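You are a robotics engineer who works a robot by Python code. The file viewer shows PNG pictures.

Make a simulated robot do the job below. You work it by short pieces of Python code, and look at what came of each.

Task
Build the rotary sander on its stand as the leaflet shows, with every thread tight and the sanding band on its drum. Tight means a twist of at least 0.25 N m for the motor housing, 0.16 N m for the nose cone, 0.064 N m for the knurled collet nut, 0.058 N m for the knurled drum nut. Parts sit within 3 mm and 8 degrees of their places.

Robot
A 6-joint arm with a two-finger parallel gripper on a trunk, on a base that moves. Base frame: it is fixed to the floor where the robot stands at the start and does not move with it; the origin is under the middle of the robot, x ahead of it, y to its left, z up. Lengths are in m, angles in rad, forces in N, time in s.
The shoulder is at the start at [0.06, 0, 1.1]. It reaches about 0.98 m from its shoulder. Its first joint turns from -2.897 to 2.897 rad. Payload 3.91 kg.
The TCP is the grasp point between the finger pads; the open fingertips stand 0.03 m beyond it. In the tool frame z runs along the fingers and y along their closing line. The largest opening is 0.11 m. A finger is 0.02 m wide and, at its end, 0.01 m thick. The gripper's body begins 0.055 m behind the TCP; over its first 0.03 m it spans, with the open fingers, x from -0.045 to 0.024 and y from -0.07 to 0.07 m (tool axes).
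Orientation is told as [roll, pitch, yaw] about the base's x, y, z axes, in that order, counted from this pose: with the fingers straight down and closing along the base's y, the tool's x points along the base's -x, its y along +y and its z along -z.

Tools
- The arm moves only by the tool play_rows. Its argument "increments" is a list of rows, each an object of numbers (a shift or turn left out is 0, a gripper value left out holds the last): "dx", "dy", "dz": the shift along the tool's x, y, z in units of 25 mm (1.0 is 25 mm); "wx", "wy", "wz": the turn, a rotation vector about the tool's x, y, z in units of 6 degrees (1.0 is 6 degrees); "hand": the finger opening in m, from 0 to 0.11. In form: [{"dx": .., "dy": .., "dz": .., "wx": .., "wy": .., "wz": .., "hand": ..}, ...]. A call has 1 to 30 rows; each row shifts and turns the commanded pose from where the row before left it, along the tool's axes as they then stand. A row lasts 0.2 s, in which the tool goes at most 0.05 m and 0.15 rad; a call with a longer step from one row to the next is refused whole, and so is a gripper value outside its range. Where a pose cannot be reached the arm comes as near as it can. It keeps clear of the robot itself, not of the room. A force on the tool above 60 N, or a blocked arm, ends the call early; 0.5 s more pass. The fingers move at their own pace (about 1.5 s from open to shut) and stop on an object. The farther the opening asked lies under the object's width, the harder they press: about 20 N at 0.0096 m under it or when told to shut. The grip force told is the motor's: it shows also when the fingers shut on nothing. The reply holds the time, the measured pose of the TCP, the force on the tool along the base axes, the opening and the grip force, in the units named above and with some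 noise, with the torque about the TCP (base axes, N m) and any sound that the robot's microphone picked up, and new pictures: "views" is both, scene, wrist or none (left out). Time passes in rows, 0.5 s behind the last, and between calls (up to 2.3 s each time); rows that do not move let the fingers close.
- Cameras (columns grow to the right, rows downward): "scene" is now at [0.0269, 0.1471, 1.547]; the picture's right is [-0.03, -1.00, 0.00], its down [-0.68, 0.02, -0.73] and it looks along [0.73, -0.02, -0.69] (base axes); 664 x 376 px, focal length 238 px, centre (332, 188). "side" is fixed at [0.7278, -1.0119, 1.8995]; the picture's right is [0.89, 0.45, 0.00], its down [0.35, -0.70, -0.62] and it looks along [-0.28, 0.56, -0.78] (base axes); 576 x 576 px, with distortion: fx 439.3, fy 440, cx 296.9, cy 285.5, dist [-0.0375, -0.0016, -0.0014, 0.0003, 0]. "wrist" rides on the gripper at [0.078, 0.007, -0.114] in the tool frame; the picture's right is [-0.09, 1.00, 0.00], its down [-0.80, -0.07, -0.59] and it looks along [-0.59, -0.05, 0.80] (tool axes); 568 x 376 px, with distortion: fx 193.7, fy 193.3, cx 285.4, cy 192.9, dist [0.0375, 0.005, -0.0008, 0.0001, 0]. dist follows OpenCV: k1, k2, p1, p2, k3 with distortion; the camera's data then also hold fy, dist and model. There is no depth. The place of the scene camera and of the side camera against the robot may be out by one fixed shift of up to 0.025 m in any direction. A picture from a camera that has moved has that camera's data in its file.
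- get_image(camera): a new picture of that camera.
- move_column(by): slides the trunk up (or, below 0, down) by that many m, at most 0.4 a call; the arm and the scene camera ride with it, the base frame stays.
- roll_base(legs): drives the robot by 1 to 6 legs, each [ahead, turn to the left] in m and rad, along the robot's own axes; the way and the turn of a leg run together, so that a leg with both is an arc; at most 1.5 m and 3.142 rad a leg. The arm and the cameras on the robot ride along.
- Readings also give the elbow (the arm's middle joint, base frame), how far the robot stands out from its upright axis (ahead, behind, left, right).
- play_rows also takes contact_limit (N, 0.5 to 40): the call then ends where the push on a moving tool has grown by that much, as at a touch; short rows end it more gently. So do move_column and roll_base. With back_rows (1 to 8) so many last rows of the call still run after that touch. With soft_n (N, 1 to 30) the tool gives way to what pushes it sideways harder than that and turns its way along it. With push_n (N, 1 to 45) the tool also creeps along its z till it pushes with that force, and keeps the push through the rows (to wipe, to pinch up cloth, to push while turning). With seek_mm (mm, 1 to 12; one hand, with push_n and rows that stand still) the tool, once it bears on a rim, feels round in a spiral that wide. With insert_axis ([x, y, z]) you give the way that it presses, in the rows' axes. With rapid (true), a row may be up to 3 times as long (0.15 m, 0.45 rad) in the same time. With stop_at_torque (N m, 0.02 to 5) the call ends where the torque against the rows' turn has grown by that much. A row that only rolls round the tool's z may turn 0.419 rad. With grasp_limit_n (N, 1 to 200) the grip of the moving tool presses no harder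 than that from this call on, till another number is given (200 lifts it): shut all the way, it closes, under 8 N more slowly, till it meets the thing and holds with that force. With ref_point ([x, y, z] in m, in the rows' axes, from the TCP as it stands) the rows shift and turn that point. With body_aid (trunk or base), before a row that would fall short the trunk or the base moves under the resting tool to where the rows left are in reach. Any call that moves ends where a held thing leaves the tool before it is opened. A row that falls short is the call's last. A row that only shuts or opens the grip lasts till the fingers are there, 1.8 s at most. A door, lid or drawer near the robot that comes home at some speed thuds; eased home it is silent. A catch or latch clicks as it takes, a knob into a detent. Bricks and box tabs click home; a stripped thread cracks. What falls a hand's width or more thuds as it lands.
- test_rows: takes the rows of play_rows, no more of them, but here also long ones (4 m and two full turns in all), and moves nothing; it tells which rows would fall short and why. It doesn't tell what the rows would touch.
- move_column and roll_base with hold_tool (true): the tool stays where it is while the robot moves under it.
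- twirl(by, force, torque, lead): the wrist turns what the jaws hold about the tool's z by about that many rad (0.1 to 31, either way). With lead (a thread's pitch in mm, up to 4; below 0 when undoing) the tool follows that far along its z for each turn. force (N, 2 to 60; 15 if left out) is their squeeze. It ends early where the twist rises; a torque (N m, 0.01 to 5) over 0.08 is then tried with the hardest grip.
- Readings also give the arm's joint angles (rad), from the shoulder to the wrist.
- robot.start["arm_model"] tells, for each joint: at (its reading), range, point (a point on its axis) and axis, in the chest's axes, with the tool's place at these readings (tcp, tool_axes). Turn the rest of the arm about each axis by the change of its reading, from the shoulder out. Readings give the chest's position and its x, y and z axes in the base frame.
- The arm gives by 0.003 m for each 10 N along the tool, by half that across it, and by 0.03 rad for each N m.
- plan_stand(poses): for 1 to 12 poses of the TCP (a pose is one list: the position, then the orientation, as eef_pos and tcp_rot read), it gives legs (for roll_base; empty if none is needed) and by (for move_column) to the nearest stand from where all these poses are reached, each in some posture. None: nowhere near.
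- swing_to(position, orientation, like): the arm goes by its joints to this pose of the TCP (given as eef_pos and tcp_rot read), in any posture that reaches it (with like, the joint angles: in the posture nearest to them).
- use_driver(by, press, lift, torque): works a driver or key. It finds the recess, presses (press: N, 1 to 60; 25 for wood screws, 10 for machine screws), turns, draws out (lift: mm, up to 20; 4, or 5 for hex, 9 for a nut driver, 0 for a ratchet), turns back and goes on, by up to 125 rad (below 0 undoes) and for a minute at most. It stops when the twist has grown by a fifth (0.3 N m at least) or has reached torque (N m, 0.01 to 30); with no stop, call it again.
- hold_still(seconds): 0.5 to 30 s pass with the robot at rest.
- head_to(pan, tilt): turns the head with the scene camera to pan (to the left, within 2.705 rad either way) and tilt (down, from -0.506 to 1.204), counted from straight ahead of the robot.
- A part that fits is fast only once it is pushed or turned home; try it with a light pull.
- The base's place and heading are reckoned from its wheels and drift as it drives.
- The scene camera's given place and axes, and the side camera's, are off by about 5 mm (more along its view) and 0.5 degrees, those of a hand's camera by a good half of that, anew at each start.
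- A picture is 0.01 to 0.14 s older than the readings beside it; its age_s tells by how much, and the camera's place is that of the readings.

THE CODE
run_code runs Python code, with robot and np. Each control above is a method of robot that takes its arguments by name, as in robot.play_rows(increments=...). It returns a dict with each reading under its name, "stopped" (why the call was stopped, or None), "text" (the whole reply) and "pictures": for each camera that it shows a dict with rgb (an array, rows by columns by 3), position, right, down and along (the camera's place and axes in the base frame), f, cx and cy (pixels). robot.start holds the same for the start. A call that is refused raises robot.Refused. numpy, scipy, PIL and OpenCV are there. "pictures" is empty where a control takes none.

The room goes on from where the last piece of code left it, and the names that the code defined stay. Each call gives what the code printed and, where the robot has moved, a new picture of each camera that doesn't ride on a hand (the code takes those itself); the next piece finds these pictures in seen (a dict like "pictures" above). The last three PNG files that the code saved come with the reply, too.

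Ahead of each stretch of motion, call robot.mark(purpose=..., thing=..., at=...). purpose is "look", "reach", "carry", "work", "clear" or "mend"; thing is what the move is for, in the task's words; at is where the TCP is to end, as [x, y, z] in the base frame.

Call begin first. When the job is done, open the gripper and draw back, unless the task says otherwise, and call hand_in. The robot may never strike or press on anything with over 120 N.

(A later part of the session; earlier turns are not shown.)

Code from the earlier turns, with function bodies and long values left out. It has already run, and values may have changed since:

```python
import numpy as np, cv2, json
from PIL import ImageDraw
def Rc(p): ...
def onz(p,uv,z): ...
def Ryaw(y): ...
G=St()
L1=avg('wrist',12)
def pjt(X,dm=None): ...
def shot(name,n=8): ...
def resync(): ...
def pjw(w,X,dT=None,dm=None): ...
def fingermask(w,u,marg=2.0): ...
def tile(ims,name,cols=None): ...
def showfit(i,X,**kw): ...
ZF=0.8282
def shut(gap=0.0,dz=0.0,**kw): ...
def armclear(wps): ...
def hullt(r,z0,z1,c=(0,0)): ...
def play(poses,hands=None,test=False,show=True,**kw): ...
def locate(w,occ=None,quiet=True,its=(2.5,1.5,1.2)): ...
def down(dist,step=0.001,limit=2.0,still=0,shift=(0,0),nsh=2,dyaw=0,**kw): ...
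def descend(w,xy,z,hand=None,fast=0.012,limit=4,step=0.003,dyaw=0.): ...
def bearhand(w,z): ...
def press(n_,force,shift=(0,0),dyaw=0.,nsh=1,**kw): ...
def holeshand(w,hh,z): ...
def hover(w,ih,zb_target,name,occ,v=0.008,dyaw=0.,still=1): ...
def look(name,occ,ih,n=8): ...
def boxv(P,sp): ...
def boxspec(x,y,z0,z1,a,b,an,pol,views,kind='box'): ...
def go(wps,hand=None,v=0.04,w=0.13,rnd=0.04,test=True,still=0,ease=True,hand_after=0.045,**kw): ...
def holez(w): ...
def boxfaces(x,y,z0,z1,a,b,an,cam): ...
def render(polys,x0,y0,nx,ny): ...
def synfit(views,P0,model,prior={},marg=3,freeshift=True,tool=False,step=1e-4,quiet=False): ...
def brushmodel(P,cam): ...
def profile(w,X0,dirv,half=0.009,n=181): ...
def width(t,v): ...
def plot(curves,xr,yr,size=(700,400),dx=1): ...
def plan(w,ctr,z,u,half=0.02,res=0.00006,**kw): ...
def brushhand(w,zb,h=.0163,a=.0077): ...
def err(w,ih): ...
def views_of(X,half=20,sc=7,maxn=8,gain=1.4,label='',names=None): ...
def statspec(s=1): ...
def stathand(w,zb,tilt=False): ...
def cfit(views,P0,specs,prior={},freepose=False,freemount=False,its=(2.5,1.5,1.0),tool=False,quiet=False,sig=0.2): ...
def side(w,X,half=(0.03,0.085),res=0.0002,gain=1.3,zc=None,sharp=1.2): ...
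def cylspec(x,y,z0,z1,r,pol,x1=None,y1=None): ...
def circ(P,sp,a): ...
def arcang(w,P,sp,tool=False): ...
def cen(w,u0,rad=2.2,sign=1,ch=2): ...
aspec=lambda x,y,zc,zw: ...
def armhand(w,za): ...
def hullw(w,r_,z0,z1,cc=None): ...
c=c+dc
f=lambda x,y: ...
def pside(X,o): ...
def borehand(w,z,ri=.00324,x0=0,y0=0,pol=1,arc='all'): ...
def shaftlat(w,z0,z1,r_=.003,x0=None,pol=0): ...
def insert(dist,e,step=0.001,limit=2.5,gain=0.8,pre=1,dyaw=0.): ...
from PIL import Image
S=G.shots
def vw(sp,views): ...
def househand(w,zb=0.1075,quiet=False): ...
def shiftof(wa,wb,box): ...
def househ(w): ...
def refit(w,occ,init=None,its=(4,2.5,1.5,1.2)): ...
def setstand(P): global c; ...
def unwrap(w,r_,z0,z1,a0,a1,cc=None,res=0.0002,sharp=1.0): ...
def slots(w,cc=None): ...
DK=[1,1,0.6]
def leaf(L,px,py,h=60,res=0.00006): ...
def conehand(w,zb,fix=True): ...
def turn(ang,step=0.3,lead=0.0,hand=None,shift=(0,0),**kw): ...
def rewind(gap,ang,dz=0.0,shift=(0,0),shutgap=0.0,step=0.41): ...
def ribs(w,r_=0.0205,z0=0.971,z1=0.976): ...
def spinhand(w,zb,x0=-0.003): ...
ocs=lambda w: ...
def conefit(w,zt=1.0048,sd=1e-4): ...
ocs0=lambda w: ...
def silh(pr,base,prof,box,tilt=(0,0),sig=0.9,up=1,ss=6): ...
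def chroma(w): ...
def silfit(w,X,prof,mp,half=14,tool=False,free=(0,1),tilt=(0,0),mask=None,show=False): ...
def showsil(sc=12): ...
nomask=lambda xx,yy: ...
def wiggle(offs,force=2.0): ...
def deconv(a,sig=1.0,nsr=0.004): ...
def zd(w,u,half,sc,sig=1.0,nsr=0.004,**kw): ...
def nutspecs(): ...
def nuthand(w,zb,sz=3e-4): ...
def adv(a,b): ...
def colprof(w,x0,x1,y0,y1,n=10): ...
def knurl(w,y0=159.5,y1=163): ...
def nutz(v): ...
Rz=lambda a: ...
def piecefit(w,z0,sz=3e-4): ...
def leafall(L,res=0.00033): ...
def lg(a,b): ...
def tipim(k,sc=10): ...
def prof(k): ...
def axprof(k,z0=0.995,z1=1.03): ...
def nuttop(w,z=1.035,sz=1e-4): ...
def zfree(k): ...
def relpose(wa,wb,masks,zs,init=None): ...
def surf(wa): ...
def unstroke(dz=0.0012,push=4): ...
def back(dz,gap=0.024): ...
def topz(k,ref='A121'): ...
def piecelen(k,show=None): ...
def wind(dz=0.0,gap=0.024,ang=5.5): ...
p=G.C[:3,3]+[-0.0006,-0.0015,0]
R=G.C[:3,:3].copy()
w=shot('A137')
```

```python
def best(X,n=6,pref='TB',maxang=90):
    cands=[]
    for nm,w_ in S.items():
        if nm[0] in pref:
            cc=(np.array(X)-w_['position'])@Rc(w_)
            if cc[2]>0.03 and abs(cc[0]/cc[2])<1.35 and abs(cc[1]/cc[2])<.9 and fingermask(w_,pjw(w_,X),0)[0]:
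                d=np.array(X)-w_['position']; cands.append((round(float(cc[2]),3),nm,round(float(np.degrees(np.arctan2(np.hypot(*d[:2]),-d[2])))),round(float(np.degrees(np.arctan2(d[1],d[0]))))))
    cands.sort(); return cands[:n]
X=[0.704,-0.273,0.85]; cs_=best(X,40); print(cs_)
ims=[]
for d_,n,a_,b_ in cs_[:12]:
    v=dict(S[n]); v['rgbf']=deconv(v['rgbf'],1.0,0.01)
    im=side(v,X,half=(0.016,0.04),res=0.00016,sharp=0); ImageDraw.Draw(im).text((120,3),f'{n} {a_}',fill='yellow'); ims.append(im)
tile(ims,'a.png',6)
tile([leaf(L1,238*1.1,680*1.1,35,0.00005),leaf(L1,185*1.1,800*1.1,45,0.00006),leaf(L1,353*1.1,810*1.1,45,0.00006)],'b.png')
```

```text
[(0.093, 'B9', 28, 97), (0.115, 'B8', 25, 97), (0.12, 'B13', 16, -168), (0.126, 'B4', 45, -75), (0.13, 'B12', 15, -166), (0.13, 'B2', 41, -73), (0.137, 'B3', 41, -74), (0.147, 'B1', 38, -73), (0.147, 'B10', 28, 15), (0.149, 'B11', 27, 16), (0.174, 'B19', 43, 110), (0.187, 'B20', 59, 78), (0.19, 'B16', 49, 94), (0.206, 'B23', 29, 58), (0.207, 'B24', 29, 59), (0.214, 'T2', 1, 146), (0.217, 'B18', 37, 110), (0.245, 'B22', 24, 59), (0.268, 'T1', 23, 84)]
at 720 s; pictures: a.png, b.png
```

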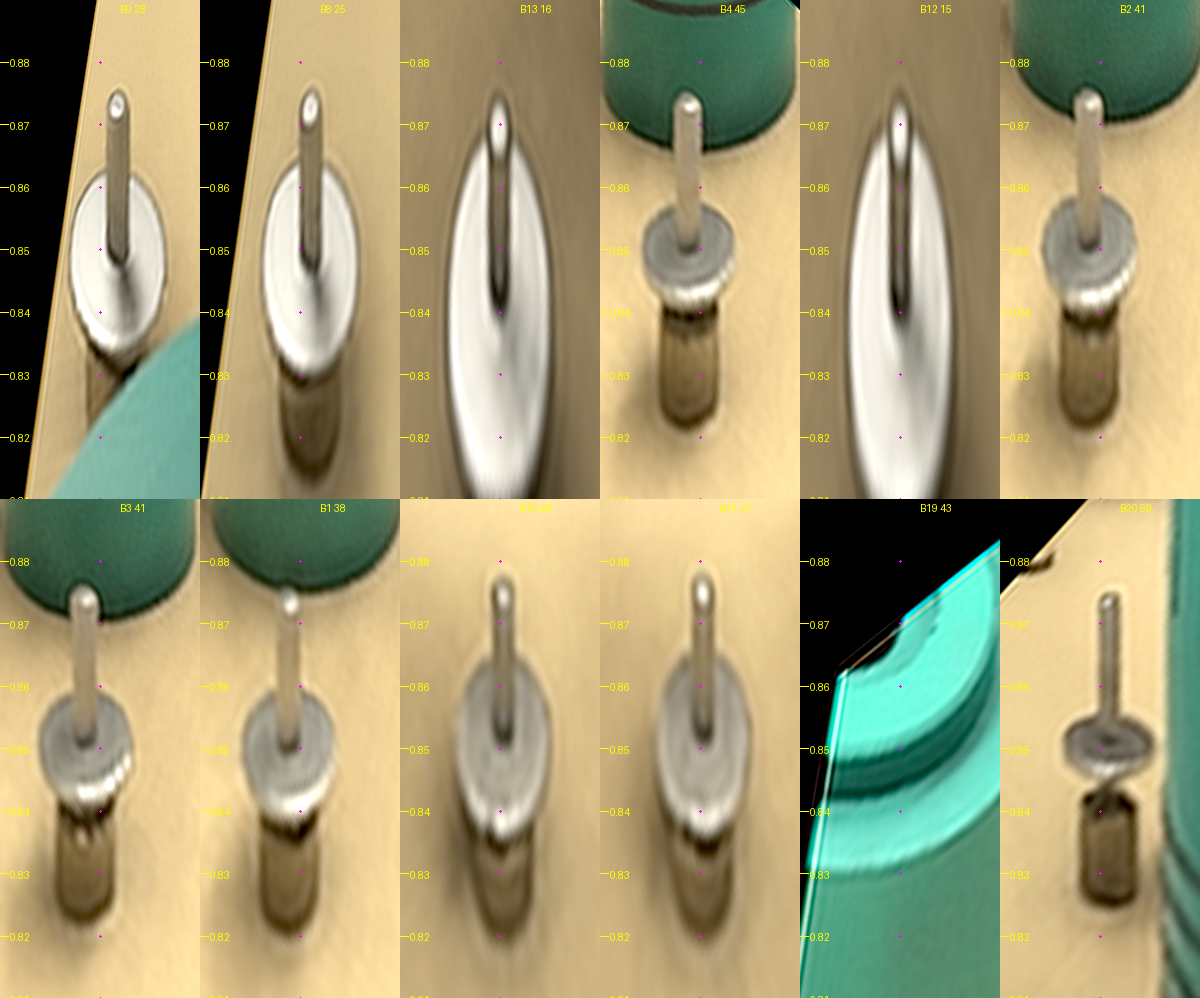

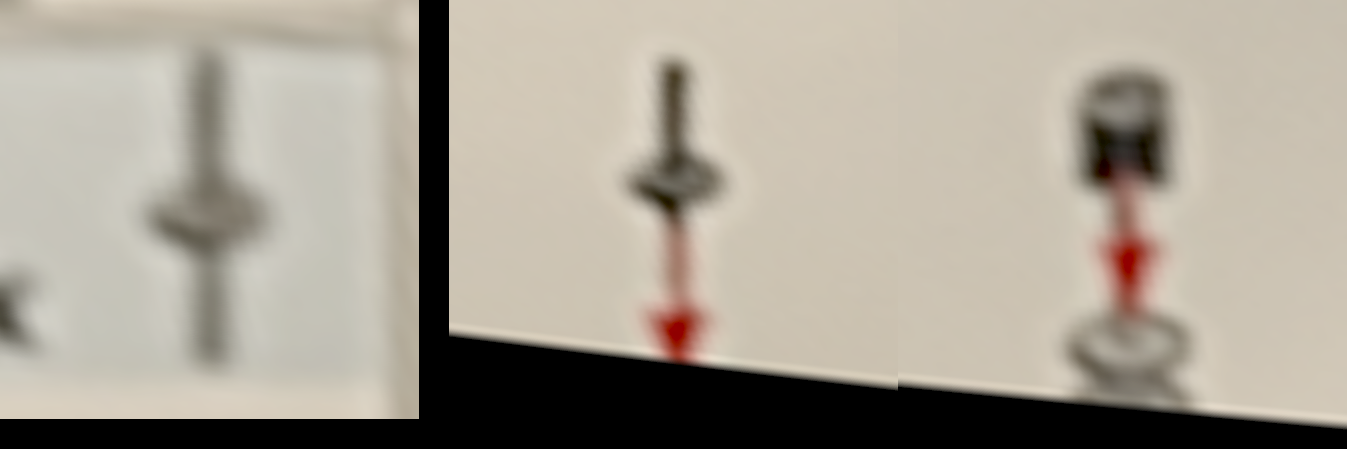

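```python
V=[S[k] for k in('B9','B8','B13','B12','B4','B2','B3','B1','B10','B11','B20','B23','B24')]
for v in V: v.pop('occ',None) if False else None
oc={id(v):v.pop('occ',None) for v in V}
MP=cfit(V,dict(x=0.7052,y=-0.2748,zf=0.8508,rf=0.0073),[('x','y','zf','rf','far',0)],prior=dict(),its=(4,2.5,1.5))
MP=cfit(V,dict(MP,x1=MP['x'],y1=MP['y'],x0=MP['x'],y0=MP['y'],rr=0.0018,hx=MP['x'],hy=MP['y'],hr=0.0046),[('x','y','zf','rf','far',0),cylspec('x0','y0','zf+0.002','zf+0.021','rr',0,'x1','y1'),('hx','hy',ZF,'hr','near',DK)],its=(2.5,1.5,1.2),freepose=True)
tile([showfit(i,[MP['x'],MP['y'],0.852],half=34,sc=5) for i in(0,1,2,4,5,8,10,11)],'a.png',4)
for v in V:
    if oc[id(v)] is not None: v['occ']=oc[id(v)]
```

```text
fit n 169 mad px 0.414 x=706.03(0.04) y=-272.90(0.04) zf=850.66(0.15) rf=7.55(0.07)
fit n 627 mad px 0.196 x=705.86(0.14) y=-273.00(0.15) zf=851.53(0.19) rf=7.40(0.07) x1=705.95(0.14) y1=-272.83(0.15) x0=705.85(0.14) y0=-272.85(0.16) rr=1.93(0.01) hx=705.73(0.14) hy=-272.81(0.15) hr=5.25(0.08)
at 720 s; pictures: a.png
```

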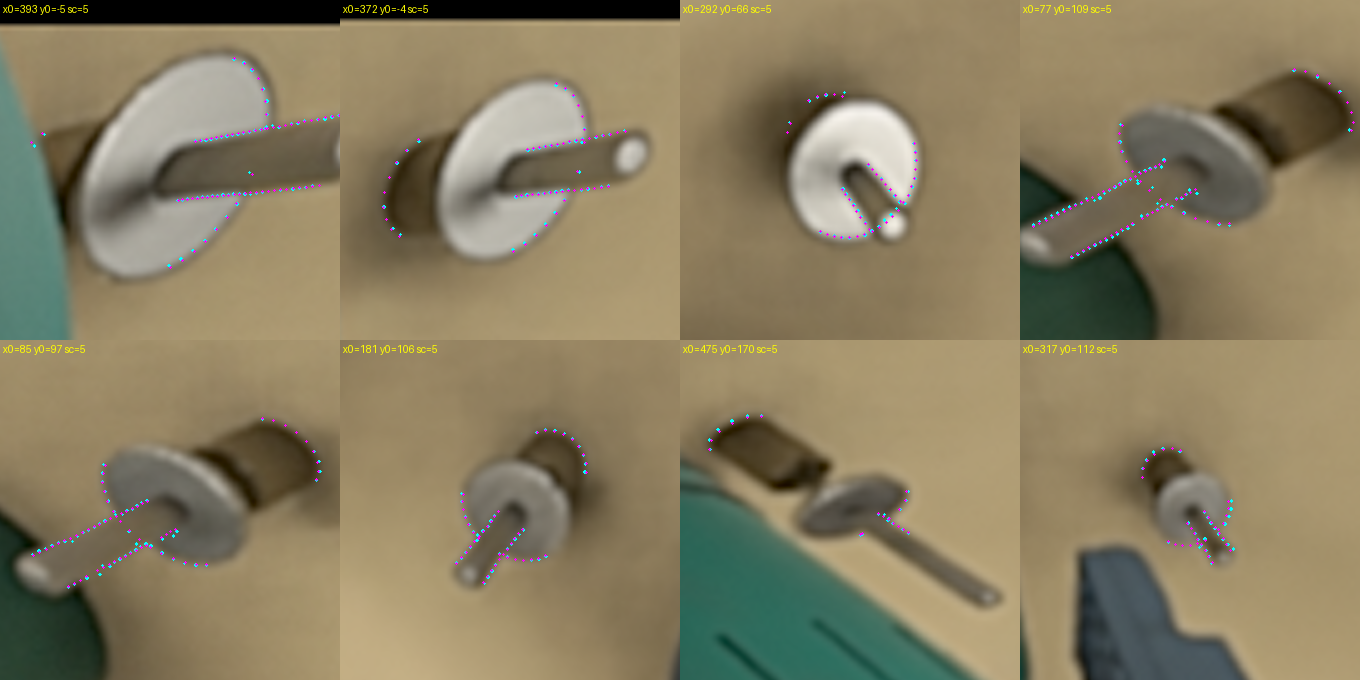

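```python
resync()
YM=-1.78; Rm=Ryaw(YM); xy=np.array([MP['x'],MP['y']])-(Rm@[0.002,0,0])[:2]
p=G.C[:3,3].copy()
wps=[(p+[0,0,0.02],Ryaw(-0.48)),((0.73,0.0,1.07),Ryaw(-1.25)),((xy[0]+0.01,xy[1]+0.02,0.97),Rm),((xy[0],xy[1],0.906),Rm)]
armclear(wps)
robot.mark(purpose='reach',thing='mandrel',at=[xy[0],xy[1],0.883])
r=go(wps,hand=0.018,still=1)
w=shot('B41')
Qm=cfit([w],dict(x=MP['x'],y=MP['y'],zf=0.8512,rf=MP['rf']),[('x','y','zf','rf','all',0),cylspec('x','y','zf+0.002','zf+0.021',0.0019,0)],prior=dict(zf=2e-4,rf=2e-4),its=(3,2,1.5))
showfit(0,[Qm['x'],Qm['y'],0.852],half=35,sc=10).save('a.png')
```

```text
arm axis clear 0.124 camera/body clear 0.074
t 724.1 p [ 0.7021 -0.2762  0.9055] rpy [0.001, -0.003, -1.78] F [0.2, -0.9, 0.5] T [0.0, -0.01, 0.03] gap 0.018 grip 0.1 q6 1.693
   fused [ 0.7027 -0.2764  0.9059] [ 0.0017 -0.0029 -1.7813]
B41 pose [ 0.7026 -0.2759  0.9057] [ 0.0018 -0.0033 -1.7815] minus cmd [-2.8392 -0.9783 -0.2952] [-3.6304 -1.0545 -1.5115]
fit n 45 mad px 0.278 x=705.26(0.08) y=-274.89(0.14) zf=851.23(0.20) rf=7.97(0.08)
at 724 s; pictures: scene, side, a.png
```

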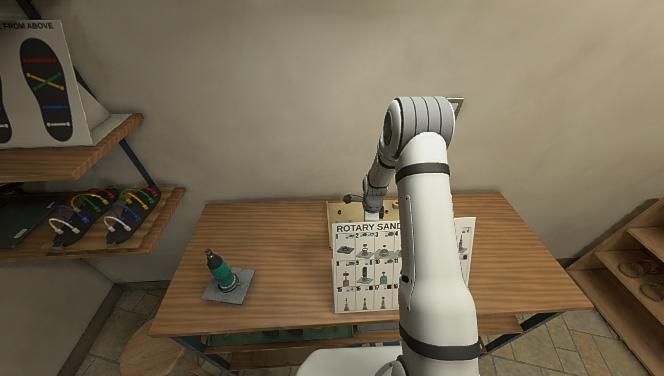

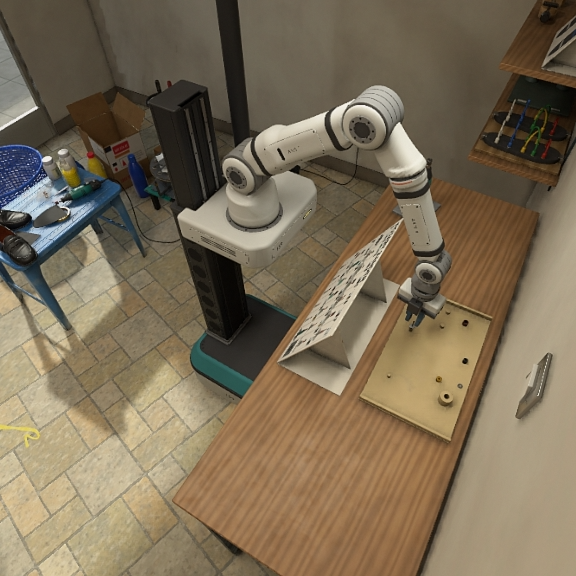

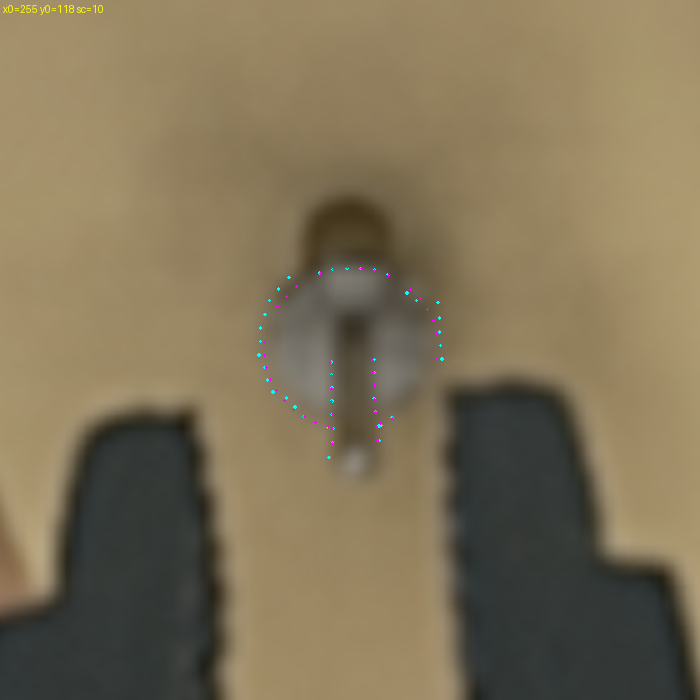

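```python
Qm=cfit([w],dict(x=Qm['x'],y=MP['y'],zf=0.8512,rf=MP['rf']),[('x','y','zf','rf','far',0),('x','y',ZF,0.00525,'near',DK),cylspec('x','y','zf+0.002','zf+0.021',0.0019,0)],prior=dict(zf=2e-4,rf=1e-4),its=(3,2,1.5))
xy=np.array([Qm['x'],Qm['y']])-(Rm@[0.002,0,0])[:2]
r=descend(w,xy,0.8835,step=0.004,limit=3)
w=shot('B42')
Qh=cfit([w],dict(x=0.002,y=0.,zf=w['T'][0][2]-0.8512,rf=MP['rf']),[('x','y','zf','rf','far',0),cylspec('x','y','zf-0.002','zf-0.021',0.0019,0)],prior=dict(zf=2e-4,rf=1e-4),its=(3,2,1.5),tool=True)
showfit(0,[Qh['x'],Qh['y'],0.03],half=35,sc=10).save('a.png')
```

```text
fit n 34 mad px 0.187 x=705.42(0.08) y=-274.45(0.16) zf=851.24(0.20) rf=7.43(0.10)
t 725.7 p [ 0.7047 -0.2774  0.8831] rpy [0.001, -0.005, -1.78] F [0.7, 0.5, 0.0] T [0.03, 0.02, 0.01] gap 0.018 grip 0.0 q6 1.691
   fused [ 0.7048 -0.2773  0.8833] [-0.     -0.0041 -1.7801]
B42 pose [ 0.7044 -0.277   0.8829] [ 0.0003 -0.0041 -1.7801] minus cmd [-3.4453 -1.5939 -0.8609] [-4.0921  0.5682 -0.0998]
fit n 34 mad px 0.135 x=3.33(0.21) y=-0.31(0.07) zf=31.73(0.20) rf=7.40(0.09)
at 726 s; pictures: scene, side, a.png
```

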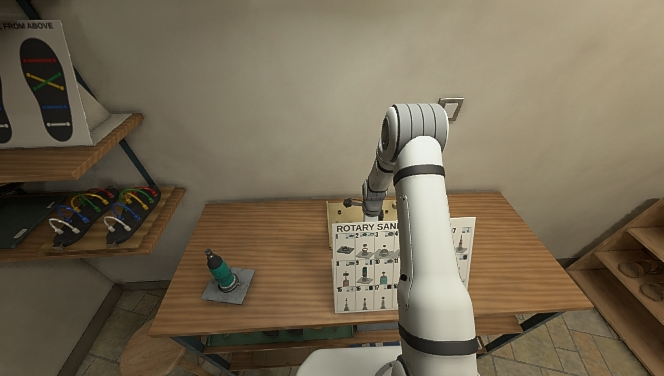

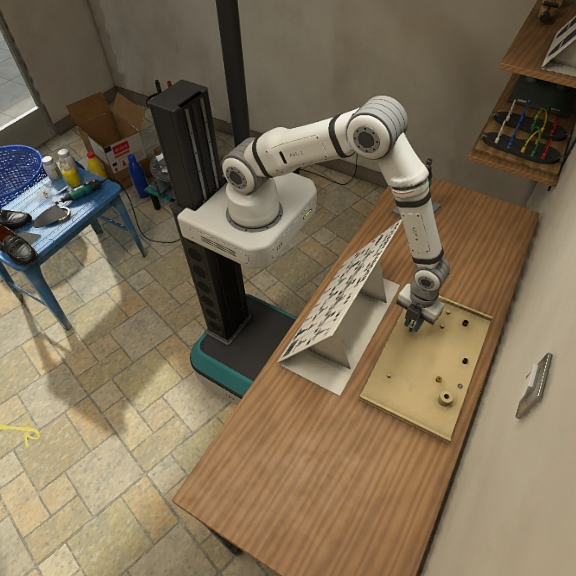

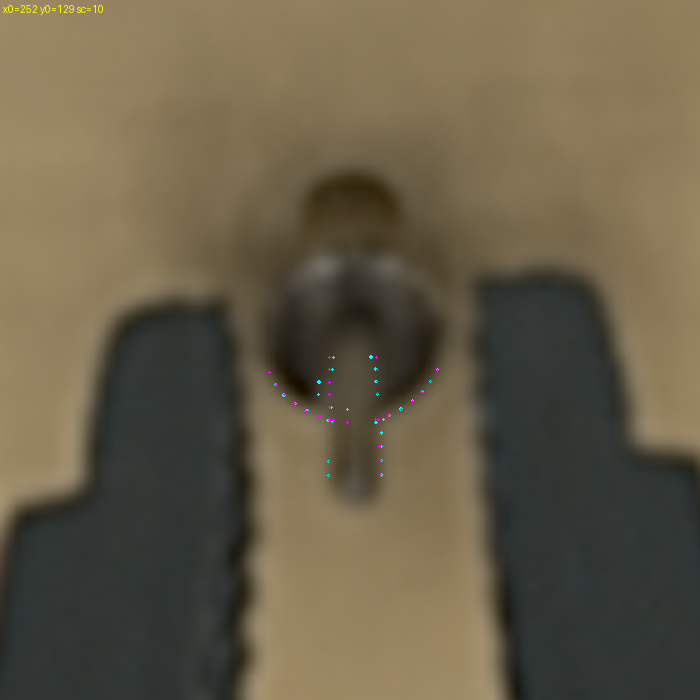

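```python
r=shut()
w=shot('B43'); zb_m=w['T'][0][2]-ZF; ihm=np.array([Qh['x'],0.,zb_m]); print(ihm)
YS=-1.89; Rs_=Ryaw(YS); tg=c+G.tgt-(Rs_@ihm)[:2]
resync(); G.C[:3,:3]=Rm
p=G.C[:3,3].copy()
robot.mark(purpose='carry',thing='mandrel',at=[tg[0],tg[1],1.076])
r=play([(p+[0,0,z],Rm) for z in(0.004,0.011,0.02)],show=False)
wps=[(p+[0.005,0.01,0.09],Rm),((0.73,0.0,1.09),Ryaw(-1.82)),((tg[0],tg[1],1.115),Rs_),((tg[0],tg[1],1.096),Rs_)]
armclear(wps)
r=go(wps,still=1,rnd=0.035)
w=shot('A138'); locate(w,ocs0(w)); print('err',err(w,ihm))
tile([zd(S[k],(287,160),(22,32),12,auto=99) for k in('B43','A138')],'a.png')
```

```text
t 726.5 p [ 0.7048 -0.2772  0.8828] rpy [0.001, -0.006, -1.789] F [-0.25, -0.01, 0.18] T [0.04, 0.0, -0.04] gap 0.0026 grip 19.3 q6 1.7
   fused [ 0.705  -0.2773  0.8828] [-0.     -0.0045 -1.7891]
B43 pose [ 0.705  -0.2769  0.8827] [ 0.0003 -0.0044 -1.7889] minus cmd [-2.86   -1.4779 -1.095 ] [-4.3617  0.5942 -8.9317]
[0.0033 0.     0.0545]
arm axis clear 0.131 camera/body clear 0.071
t 731.9 p [0.5693 0.2313 1.096 ] rpy [-0.003, -0.004, -1.893] F [-0.1, 0.6, -0.7] T [-0.01, 0.01, 0.03] gap 0.0026 grip 20.2 q6 2.756
   fused [0.5696 0.2312 1.0955] [-0.0034 -0.002  -1.8938]
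A138 pose [0.5694 0.2314 1.0953] [-0.0029 -0.0021 -1.8938] minus cmd [ 3.3463  2.2154 -0.7489] [-1.0526  3.4166 -3.8495]
located n 110 dT [ 0.4793 -0.0222  1.0282 -0.0545 -0.8698  0.4355]
err (array([0.0037, 0.0021]), np.float64(1.041773116556076))
at 732 s; pictures: scene, side, a.png
```

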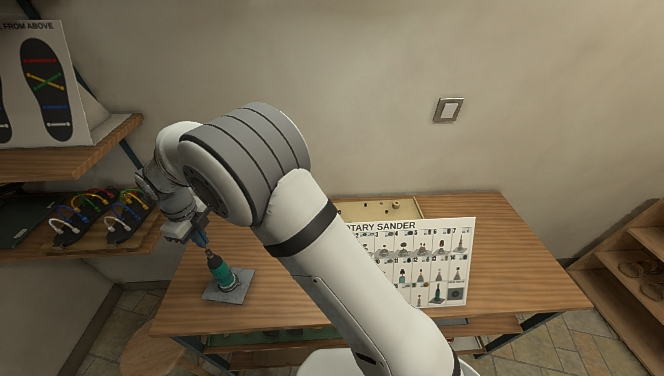

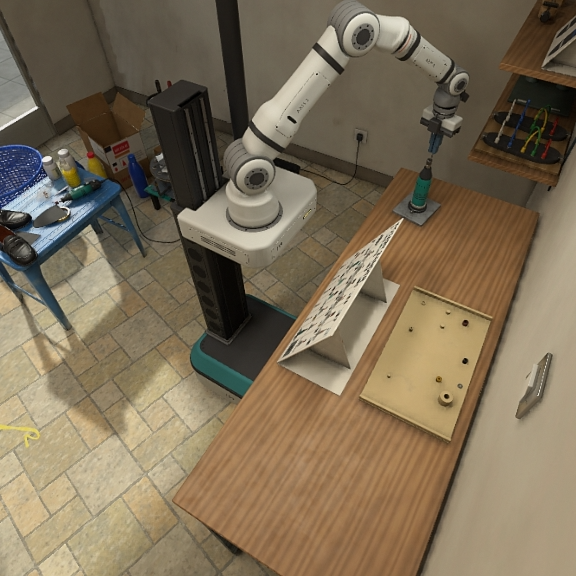

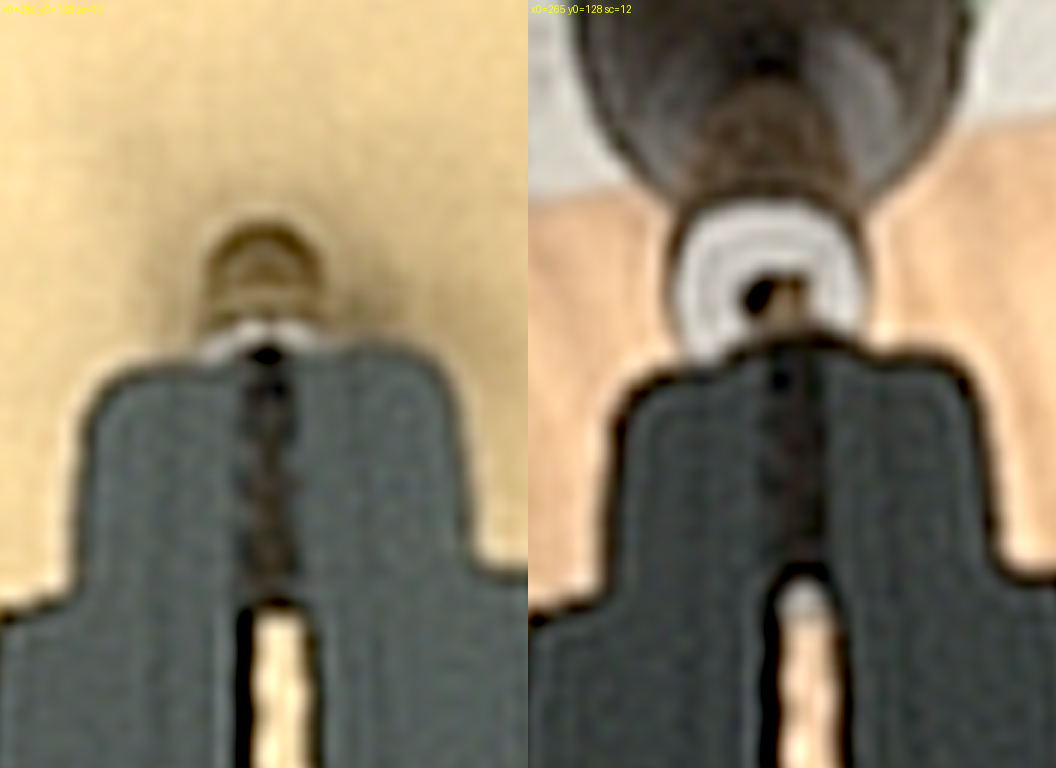

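```python
def ringt(x,y,z,r_,n=16): a=np.linspace(0,6.283,n,endpoint=False); return list(pjt(np.c_[x+r_*np.cos(a),y+r_*np.sin(a),np.full(n,z)]))
def ringw(v,x,y,z,r_,n=24): a=np.linspace(0,6.283,n,endpoint=False); return list(pjw(v,np.c_[x+r_*np.cos(a),y+r_*np.sin(a),np.full(n,z)]))
def nutfit2(v,z=1.0362):
    v2=dict(v); v2['occ']=[hullt(0.0085,0.03,0.036,(ihm[0],0))]
    return cfit([v2],dict(x=c[0],y=c[1],zt=z,rt=0.0080),[('x','y','zt','rt','all',0)],prior=dict(zt=0,rt=2e-4),its=(3,2,1.5))
Qn=nutfit2(w); print((np.array([Qn['x'],Qn['y']])-c)*1e3)
zd(w,(287,152),(16,16),28,sig=0.9,nsr=0.01,auto=99,pts=ringt(ihm[0],0,zb_m,0.0016)+ringt(ihm[0],0,0.034,0.0074,30),dots=ringw(w,Qn['x'],Qn['y'],Qn['zt'],0.0026)+ringw(w,Qn['x'],Qn['y'],Qn['zt'],Qn['rt'])).save('a.png')
```

```text
fit n 18 mad px 0.243 x=566.46(0.15) y=231.54(0.23) rt=8.15(0.16)
[-0.4752 -0.749 ]
at 732 s; pictures: a.png
```

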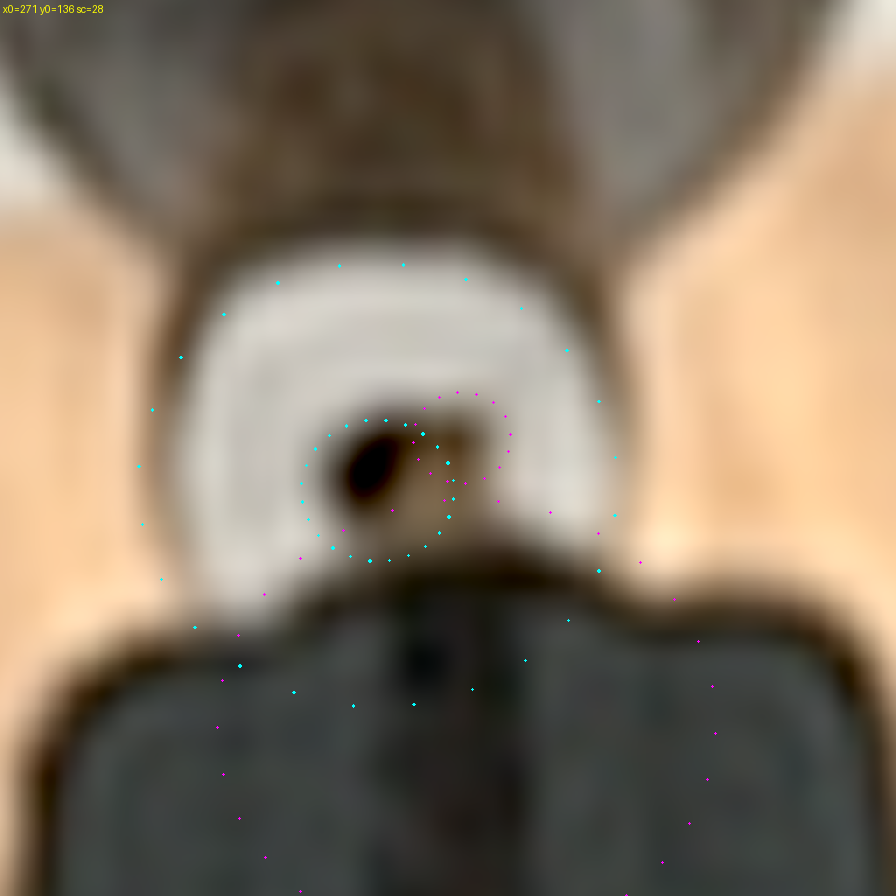

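```python
def nutfit2(v,z=1.0362,x0=None):
    v2=dict(v); v2['occ']=[hullt(0.009,0.03,0.036,(ihm[0],0))]
    x0=c if x0 is None else x0
    return cfit([v2],dict(x=x0[0],y=x0[1],zt=z,rt=0.0079),[('x','y','zt','rt','all',-1)],prior=dict(zt=0,rt=1e-4),its=(2.5,1.5,1.2))
for k in('A121','A128'):
    Qq=cfit([S[k]],dict(x=c[0],y=c[1],zt=1.0355,rt=0.0079),[('x','y','zt','rt','all',-1)],prior=dict(zt=0,rt=3e-4),its=(2.5,1.5,1.2))
Qn=nutfit2(w); print((np.array([Qn['x'],Qn['y']])-c)*1e3)
X=w['T'][0]+w['T'][1]@ihm; print('tip',X,(X[:2]-[Qn['x'],Qn['y']])*1e3, 'by eye',(onz(w,np.array([284.5,151.9]),1.0362)[:2]-c)*1e3)
showfit(0,[Qn['x'],Qn['y'],Qn['zt']],half=16,sc=20).save('a.png')
```

```text
fit n 43 mad px 0.166 x=567.12(0.07) y=233.42(0.07) rt=7.10(0.05)
fit n 30 mad px 0.169 x=567.49(0.11) y=233.81(0.09) rt=7.27(0.08)
fit n 17 mad px 0.21 x=567.09(0.20) y=231.55(0.18) rt=7.87(0.10)
[ 0.158  -0.7333]
tip [0.5708 0.2345 1.0418] [3.7395 2.9628] by eye [0.4426 0.1325]
at 732 s; pictures: a.png
```

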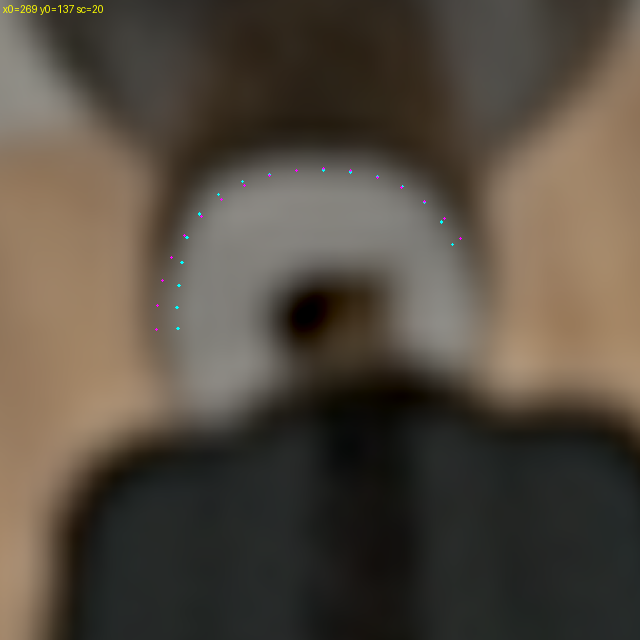

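```python
p=G.C[:3,3].copy(); R=G.C[:3,:3].copy(); q=p+[-0.00315,-0.0017,-0.004]
r=play([(p+(q-p)*0.5+[0,0,0.001],R),(q,R),(q,R)],contact_limit=3)
w=shot('A139'); locate(w,ocs0(w)); print('err',err(w,ihm))
zd(w,(287,152),(16,16),28,sig=0.9,nsr=0.01,auto=99,pts=ringt(ihm[0],0,zb_m,0.0016),dots=ringw(w,c[0]+.0004,c[1]+.0001,1.0362,0.0026)+ringw(w,c[0]+.0004,c[1]+.0001,1.0362,0.0078)).save('a.png')
```

```text
t 732.8 p [0.5666 0.2298 1.0907] rpy [-0.003, -0.004, -1.893] F [0.3, 0.6, 0.2] T [0.02, -0.01, 0.03] gap 0.0026 grip 20.0 q6 2.759
   fused [0.5657 0.2295 1.0913] [-0.0034 -0.0026 -1.8932]
A139 pose [0.5656 0.2296 1.0913] [-0.0033 -0.0027 -1.8931] minus cmd [ 2.6171  2.0853 -0.7396] [-1.5108  3.9988 -3.0821]
located n 112 dT [ 0.7239 -0.1726  1.1675 -0.3153 -1.3782  0.1407]
err (array([0.0001, 0.0001]), np.float64(1.0379194246128578))
at 733 s; pictures: scene, side, a.png
```

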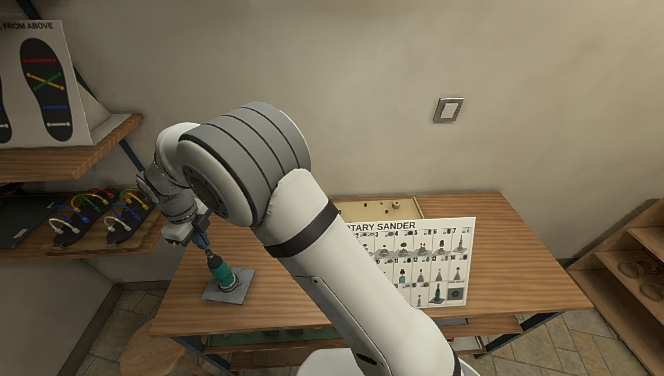

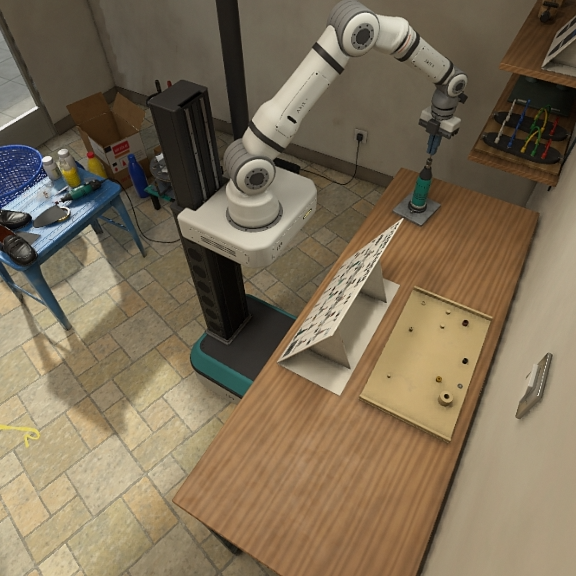

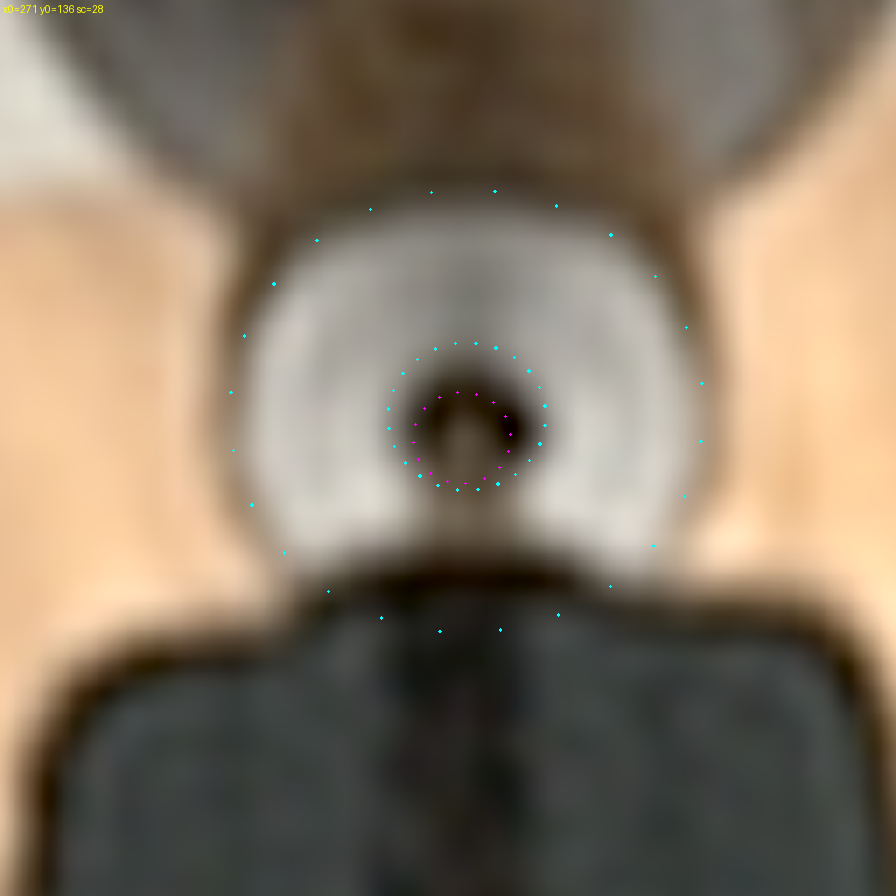

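```python
r=down(0.022,step=0.001,limit=2.0)
w=shot('A140'); locate(w,ocs0(w)); print('err',err(w,ihm))
zd(w,(287,155),(18,22),20,sig=0.9,nsr=0.01,auto=99,pts=ringt(ihm[0],0,zb_m,0.0016)).save('a.png')
```

```text
t 737.3 p [0.5646 0.2318 1.0755] rpy [-0.002, -0.006, -1.893] F [0.5, -0.6, 5.1] T [-0.07, 0.04, 0.01] gap 0.0026 grip 20.3 q6 2.761
   >> heard: snap | stopped in row 20: the force on the tool changed by as much as was asked; the commanded pose now lies on the row's line, as far along as the tool got
   fused [0.5653 0.2306 1.0752] [-0.0025 -0.0046 -1.8937]
A140 pose [0.5655 0.2307 1.0752] [-0.0018 -0.0047 -1.8936] minus cmd [ 2.5291  3.1949 -0.6875] [-3.9015  3.1889 -3.632 ]
located n 112 dT [ 0.8831 -0.2145  1.3556 -0.2665 -1.5463  0.1908]
err (array([0.0002, 0.001 ]), np.float64(1.0220522501930427))
at 737 s; pictures: scene, side, a.png
```

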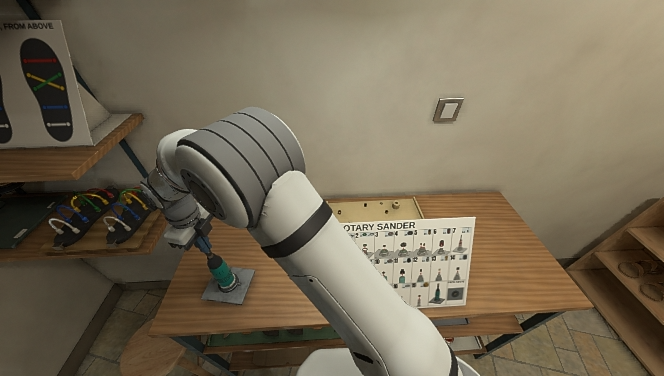

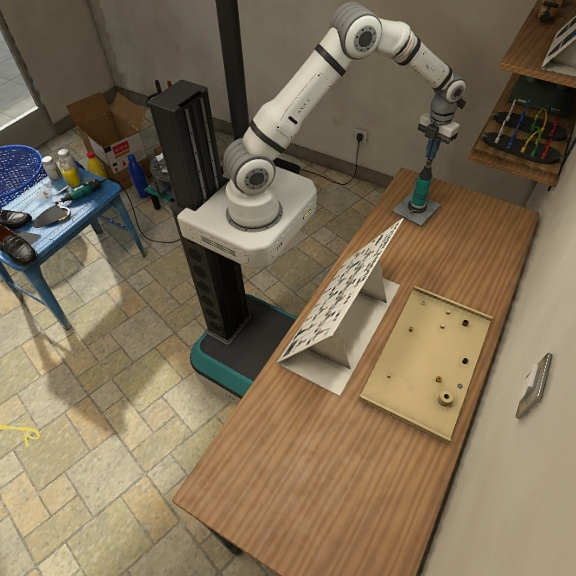

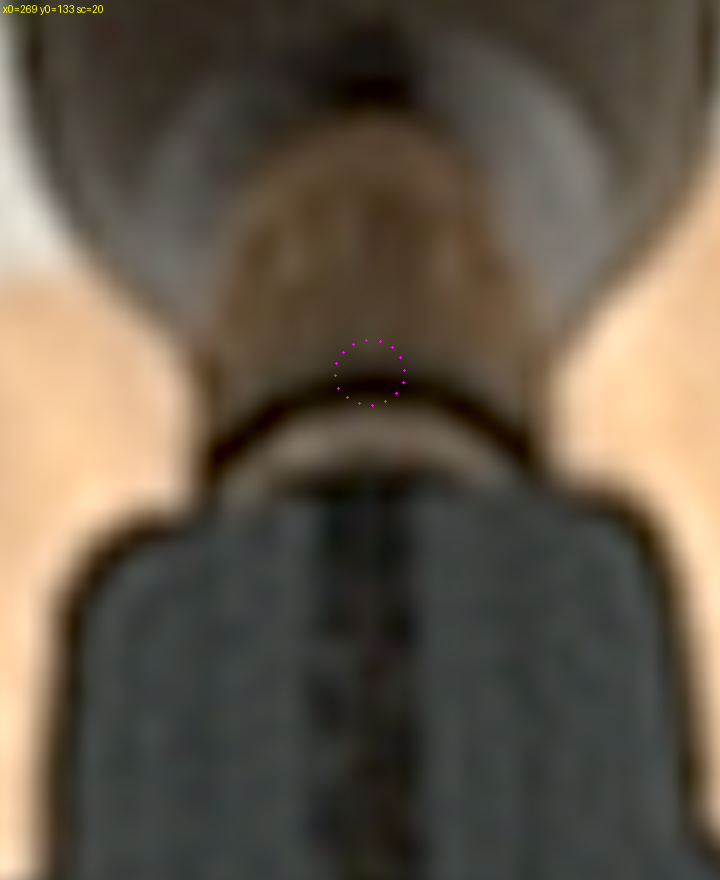

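```python
ims=[]
for lab,X in (('drum',[0.867,-0.305,0.836]),('band',[0.838,-0.183,0.834]),('washer',[0.874,-0.381,0.829]),('dnut',[0.8193,-0.3893,0.832])):
    cs_=best(X,40); print(lab,cs_[:14]); seen_=[]; k=0
    for d_,n,a_,b_ in cs_:
        if any(abs(a_-a2)<4 and abs(b_-b2)<8 for a2,b2 in seen_): continue
        seen_.append((a_,b_)); im=zd(S[n],pjw(S[n],X)[0],22,6,nsr=0.01,auto=99.5); ImageDraw.Draw(im).text((3,20),f'{lab} {n} {a_}',fill='yellow'); ims.append(im); k+=1
        if k==5: break
    ims+=[Image.new('RGB',(10,10))]*(5-k)
tile(ims,'a.png',5)
tile([leaf(L1,x*1.1,680*1.1,35,0.00007) for x in(407,576,744,913)]+[leaf(L1,x*1.1,820*1.1,55,0.00011) for x in(353,522,692,860)],'b.png',4)
```

```text
drum [(0.16, 'B43', 48, -37), (0.161, 'B42', 48, -36), (0.18, 'B41', 44, -36), (0.193, 'B10', 56, -3), (0.194, 'B11', 56, -3), (0.221, 'B28', 56, 49), (0.223, 'B8', 44, 14), (0.223, 'T3', 40, -23), (0.271, 'B19', 38, 60), (0.314, 'B18', 33, 60), (0.324, 'T2', 30, -11), (0.343, 'B22', 42, 16), (0.378, 'T1', 31, 31)]
band [(0.136, 'B7', 24, 125), (0.138, 'B6', 24, 124), (0.146, 'B32', 22, 48), (0.147, 'B33', 22, 46), (0.161, 'B36', 46, 23), (0.161, 'B37', 46, 23), (0.162, 'B35', 46, 23), (0.162, 'B5', 21, 120), (0.163, 'B31', 19, 46), (0.169, 'T5', 43, 33), (0.175, 'B34', 44, 23), (0.208, 'B8', 51, 52), (0.279, 'B19', 51, 78), (0.302, 'T2', 29, 35)]
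washer [(0.141, 'B26', 20, 61), (0.142, 'B27', 20, 62), (0.157, 'B30', 54, 33), (0.158, 'B29', 54, 33), (0.16, 'B25', 17, 64), (0.171, 'B39', 44, 58), (0.171, 'B40', 44, 58), (0.181, 'B28', 49, 33), (0.191, 'B38', 40, 58), (0.208, 'B43', 55, -51), (0.209, 'B42', 55, -51), (0.227, 'B41', 51, -50), (0.232, 'B8', 44, -14), (0.237, 'T3', 47, -43)]
dnut [(0.135, 'B26', 19, 128), (0.136, 'B27', 19, 128), (0.154, 'B25', 17, 130), (0.156, 'B30', 47, 42), (0.157, 'B29', 47, 42), (0.17, 'T4', 50, -58), (0.171, 'T5', 50, -58), (0.172, 'B40', 38, 81), (0.18, 'B28', 42, 42), (0.202, 'T3', 43, -58), (0.232, 'B19', 20, 60), (0.235, 'B1', 58, -57), (0.239, 'B41', 49, -63), (0.275, 'B18', 17, 59)]
at 737 s; pictures: a.png, b.png
```

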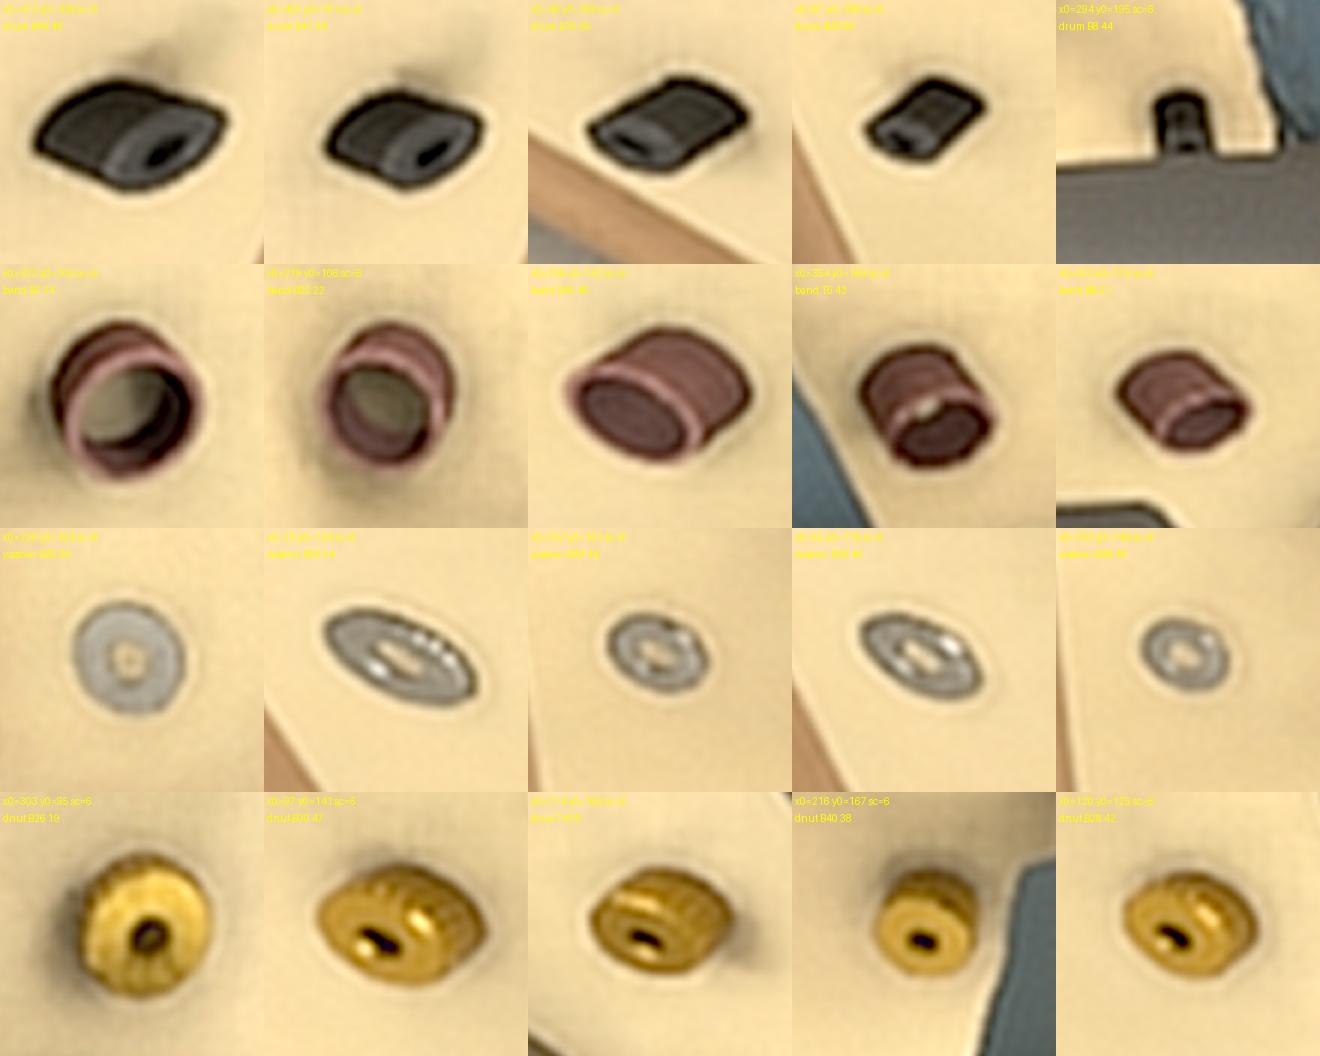

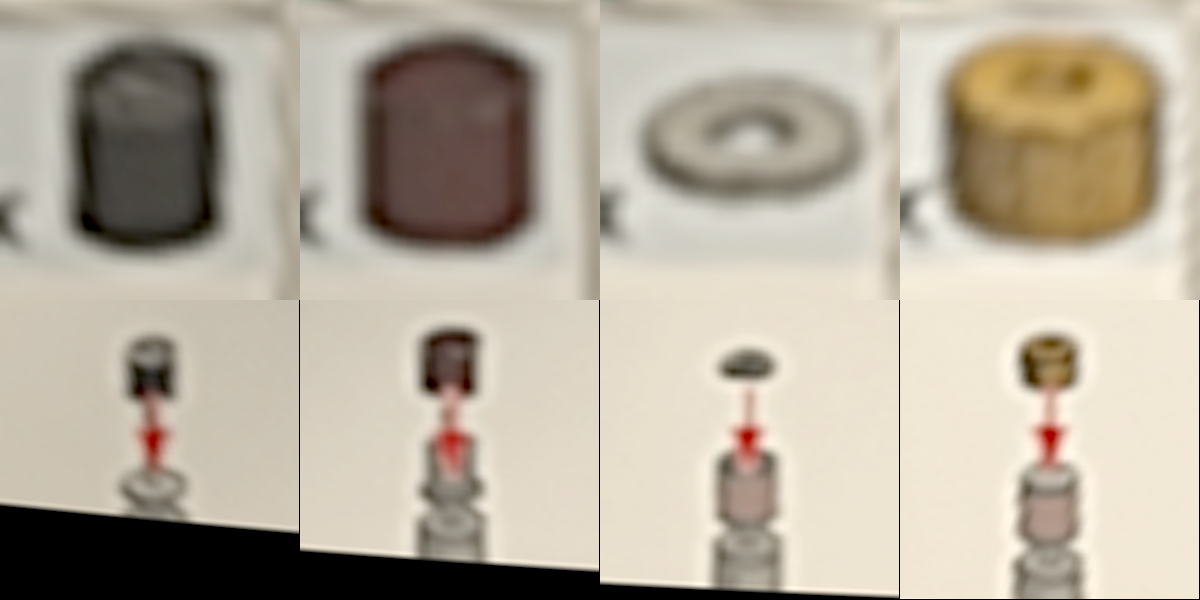

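```python
def VV(names):
    out=[]
    for k in names:
        v=dict(S[k]); v.pop('occ',None); out.append(v)
    return out
Vd=VV(['B43','B42','B41','B10','B11','B28','B19','T2'])
DP=cfit(Vd,dict(x=0.867,y=-0.305,zt=0.8412,r=0.0062),[('x','y','zt','r','far',DK),('x','y',ZF,'r','near',DK)],its=(4,2.5,1.5),freepose=True); i1=showfit(0,[DP['x'],DP['y'],0.835],half=22,sc=7)
Vb=VV(['B7','B6','B32','B33','B36','B37','B5','T5','B8'])
BN=cfit(Vb,dict(x=0.838,y=-0.183,zt=0.8412,r=0.0075),[('x','y','zt','r','far',DK),('x','y',ZF,'r','near',DK)],its=(4,2.5,1.5),freepose=True); i2=showfit(0,[BN['x'],BN['y'],0.835],half=22,sc=7)
Vw=VV(['B26','B27','B30','B29','B25','B39','B40','B28','B43'])
WP=cfit(Vw,dict(x=0.874,y=-0.381,zt=0.8297,r=0.0068,ri=0.0022),[('x','y','zt','r','far',[1,0.3,-1]),('x','y',ZF,'r','near',[1,0.3,-1])],prior=dict(ri=0),its=(4,2.5,1.5),freepose=True); i3=showfit(0,[WP['x'],WP['y'],0.829],half=22,sc=7)
Vn=VV(['B26','B27','B25','B30','B29','T4','B40','B28'])
DN=cfit(Vn,dict(x=0.8193,y=-0.3893,zt=0.8365,r=0.0075),[('x','y','zt','r','far',[0,0,1]),('x','y',ZF,'r','near',[0,0.5,1])],its=(4,2.5,1.5),freepose=True); i4=showfit(3,[DN['x'],DN['y'],0.832],half=22,sc=7)
tile([i1,i2,i3,i4],'a.png')
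```

```text
fit n 115 mad px 0.102 x=867.40(0.24) y=-305.86(0.21) zt=840.26(0.20) r=6.00(0.09)
fit n 242 mad px 0.178 x=839.15(0.17) y=-183.47(0.17) zt=840.48(0.18) r=7.35(0.05)
fit n 206 mad px 0.115 x=874.60(0.18) y=-381.61(0.19) zt=829.46(0.13) r=6.77(0.04)
fit n 198 mad px 0.132 x=818.77(0.18) y=-389.73(0.19) zt=836.27(0.16) r=7.24(0.05)
at 737 s; pictures: a.png
```

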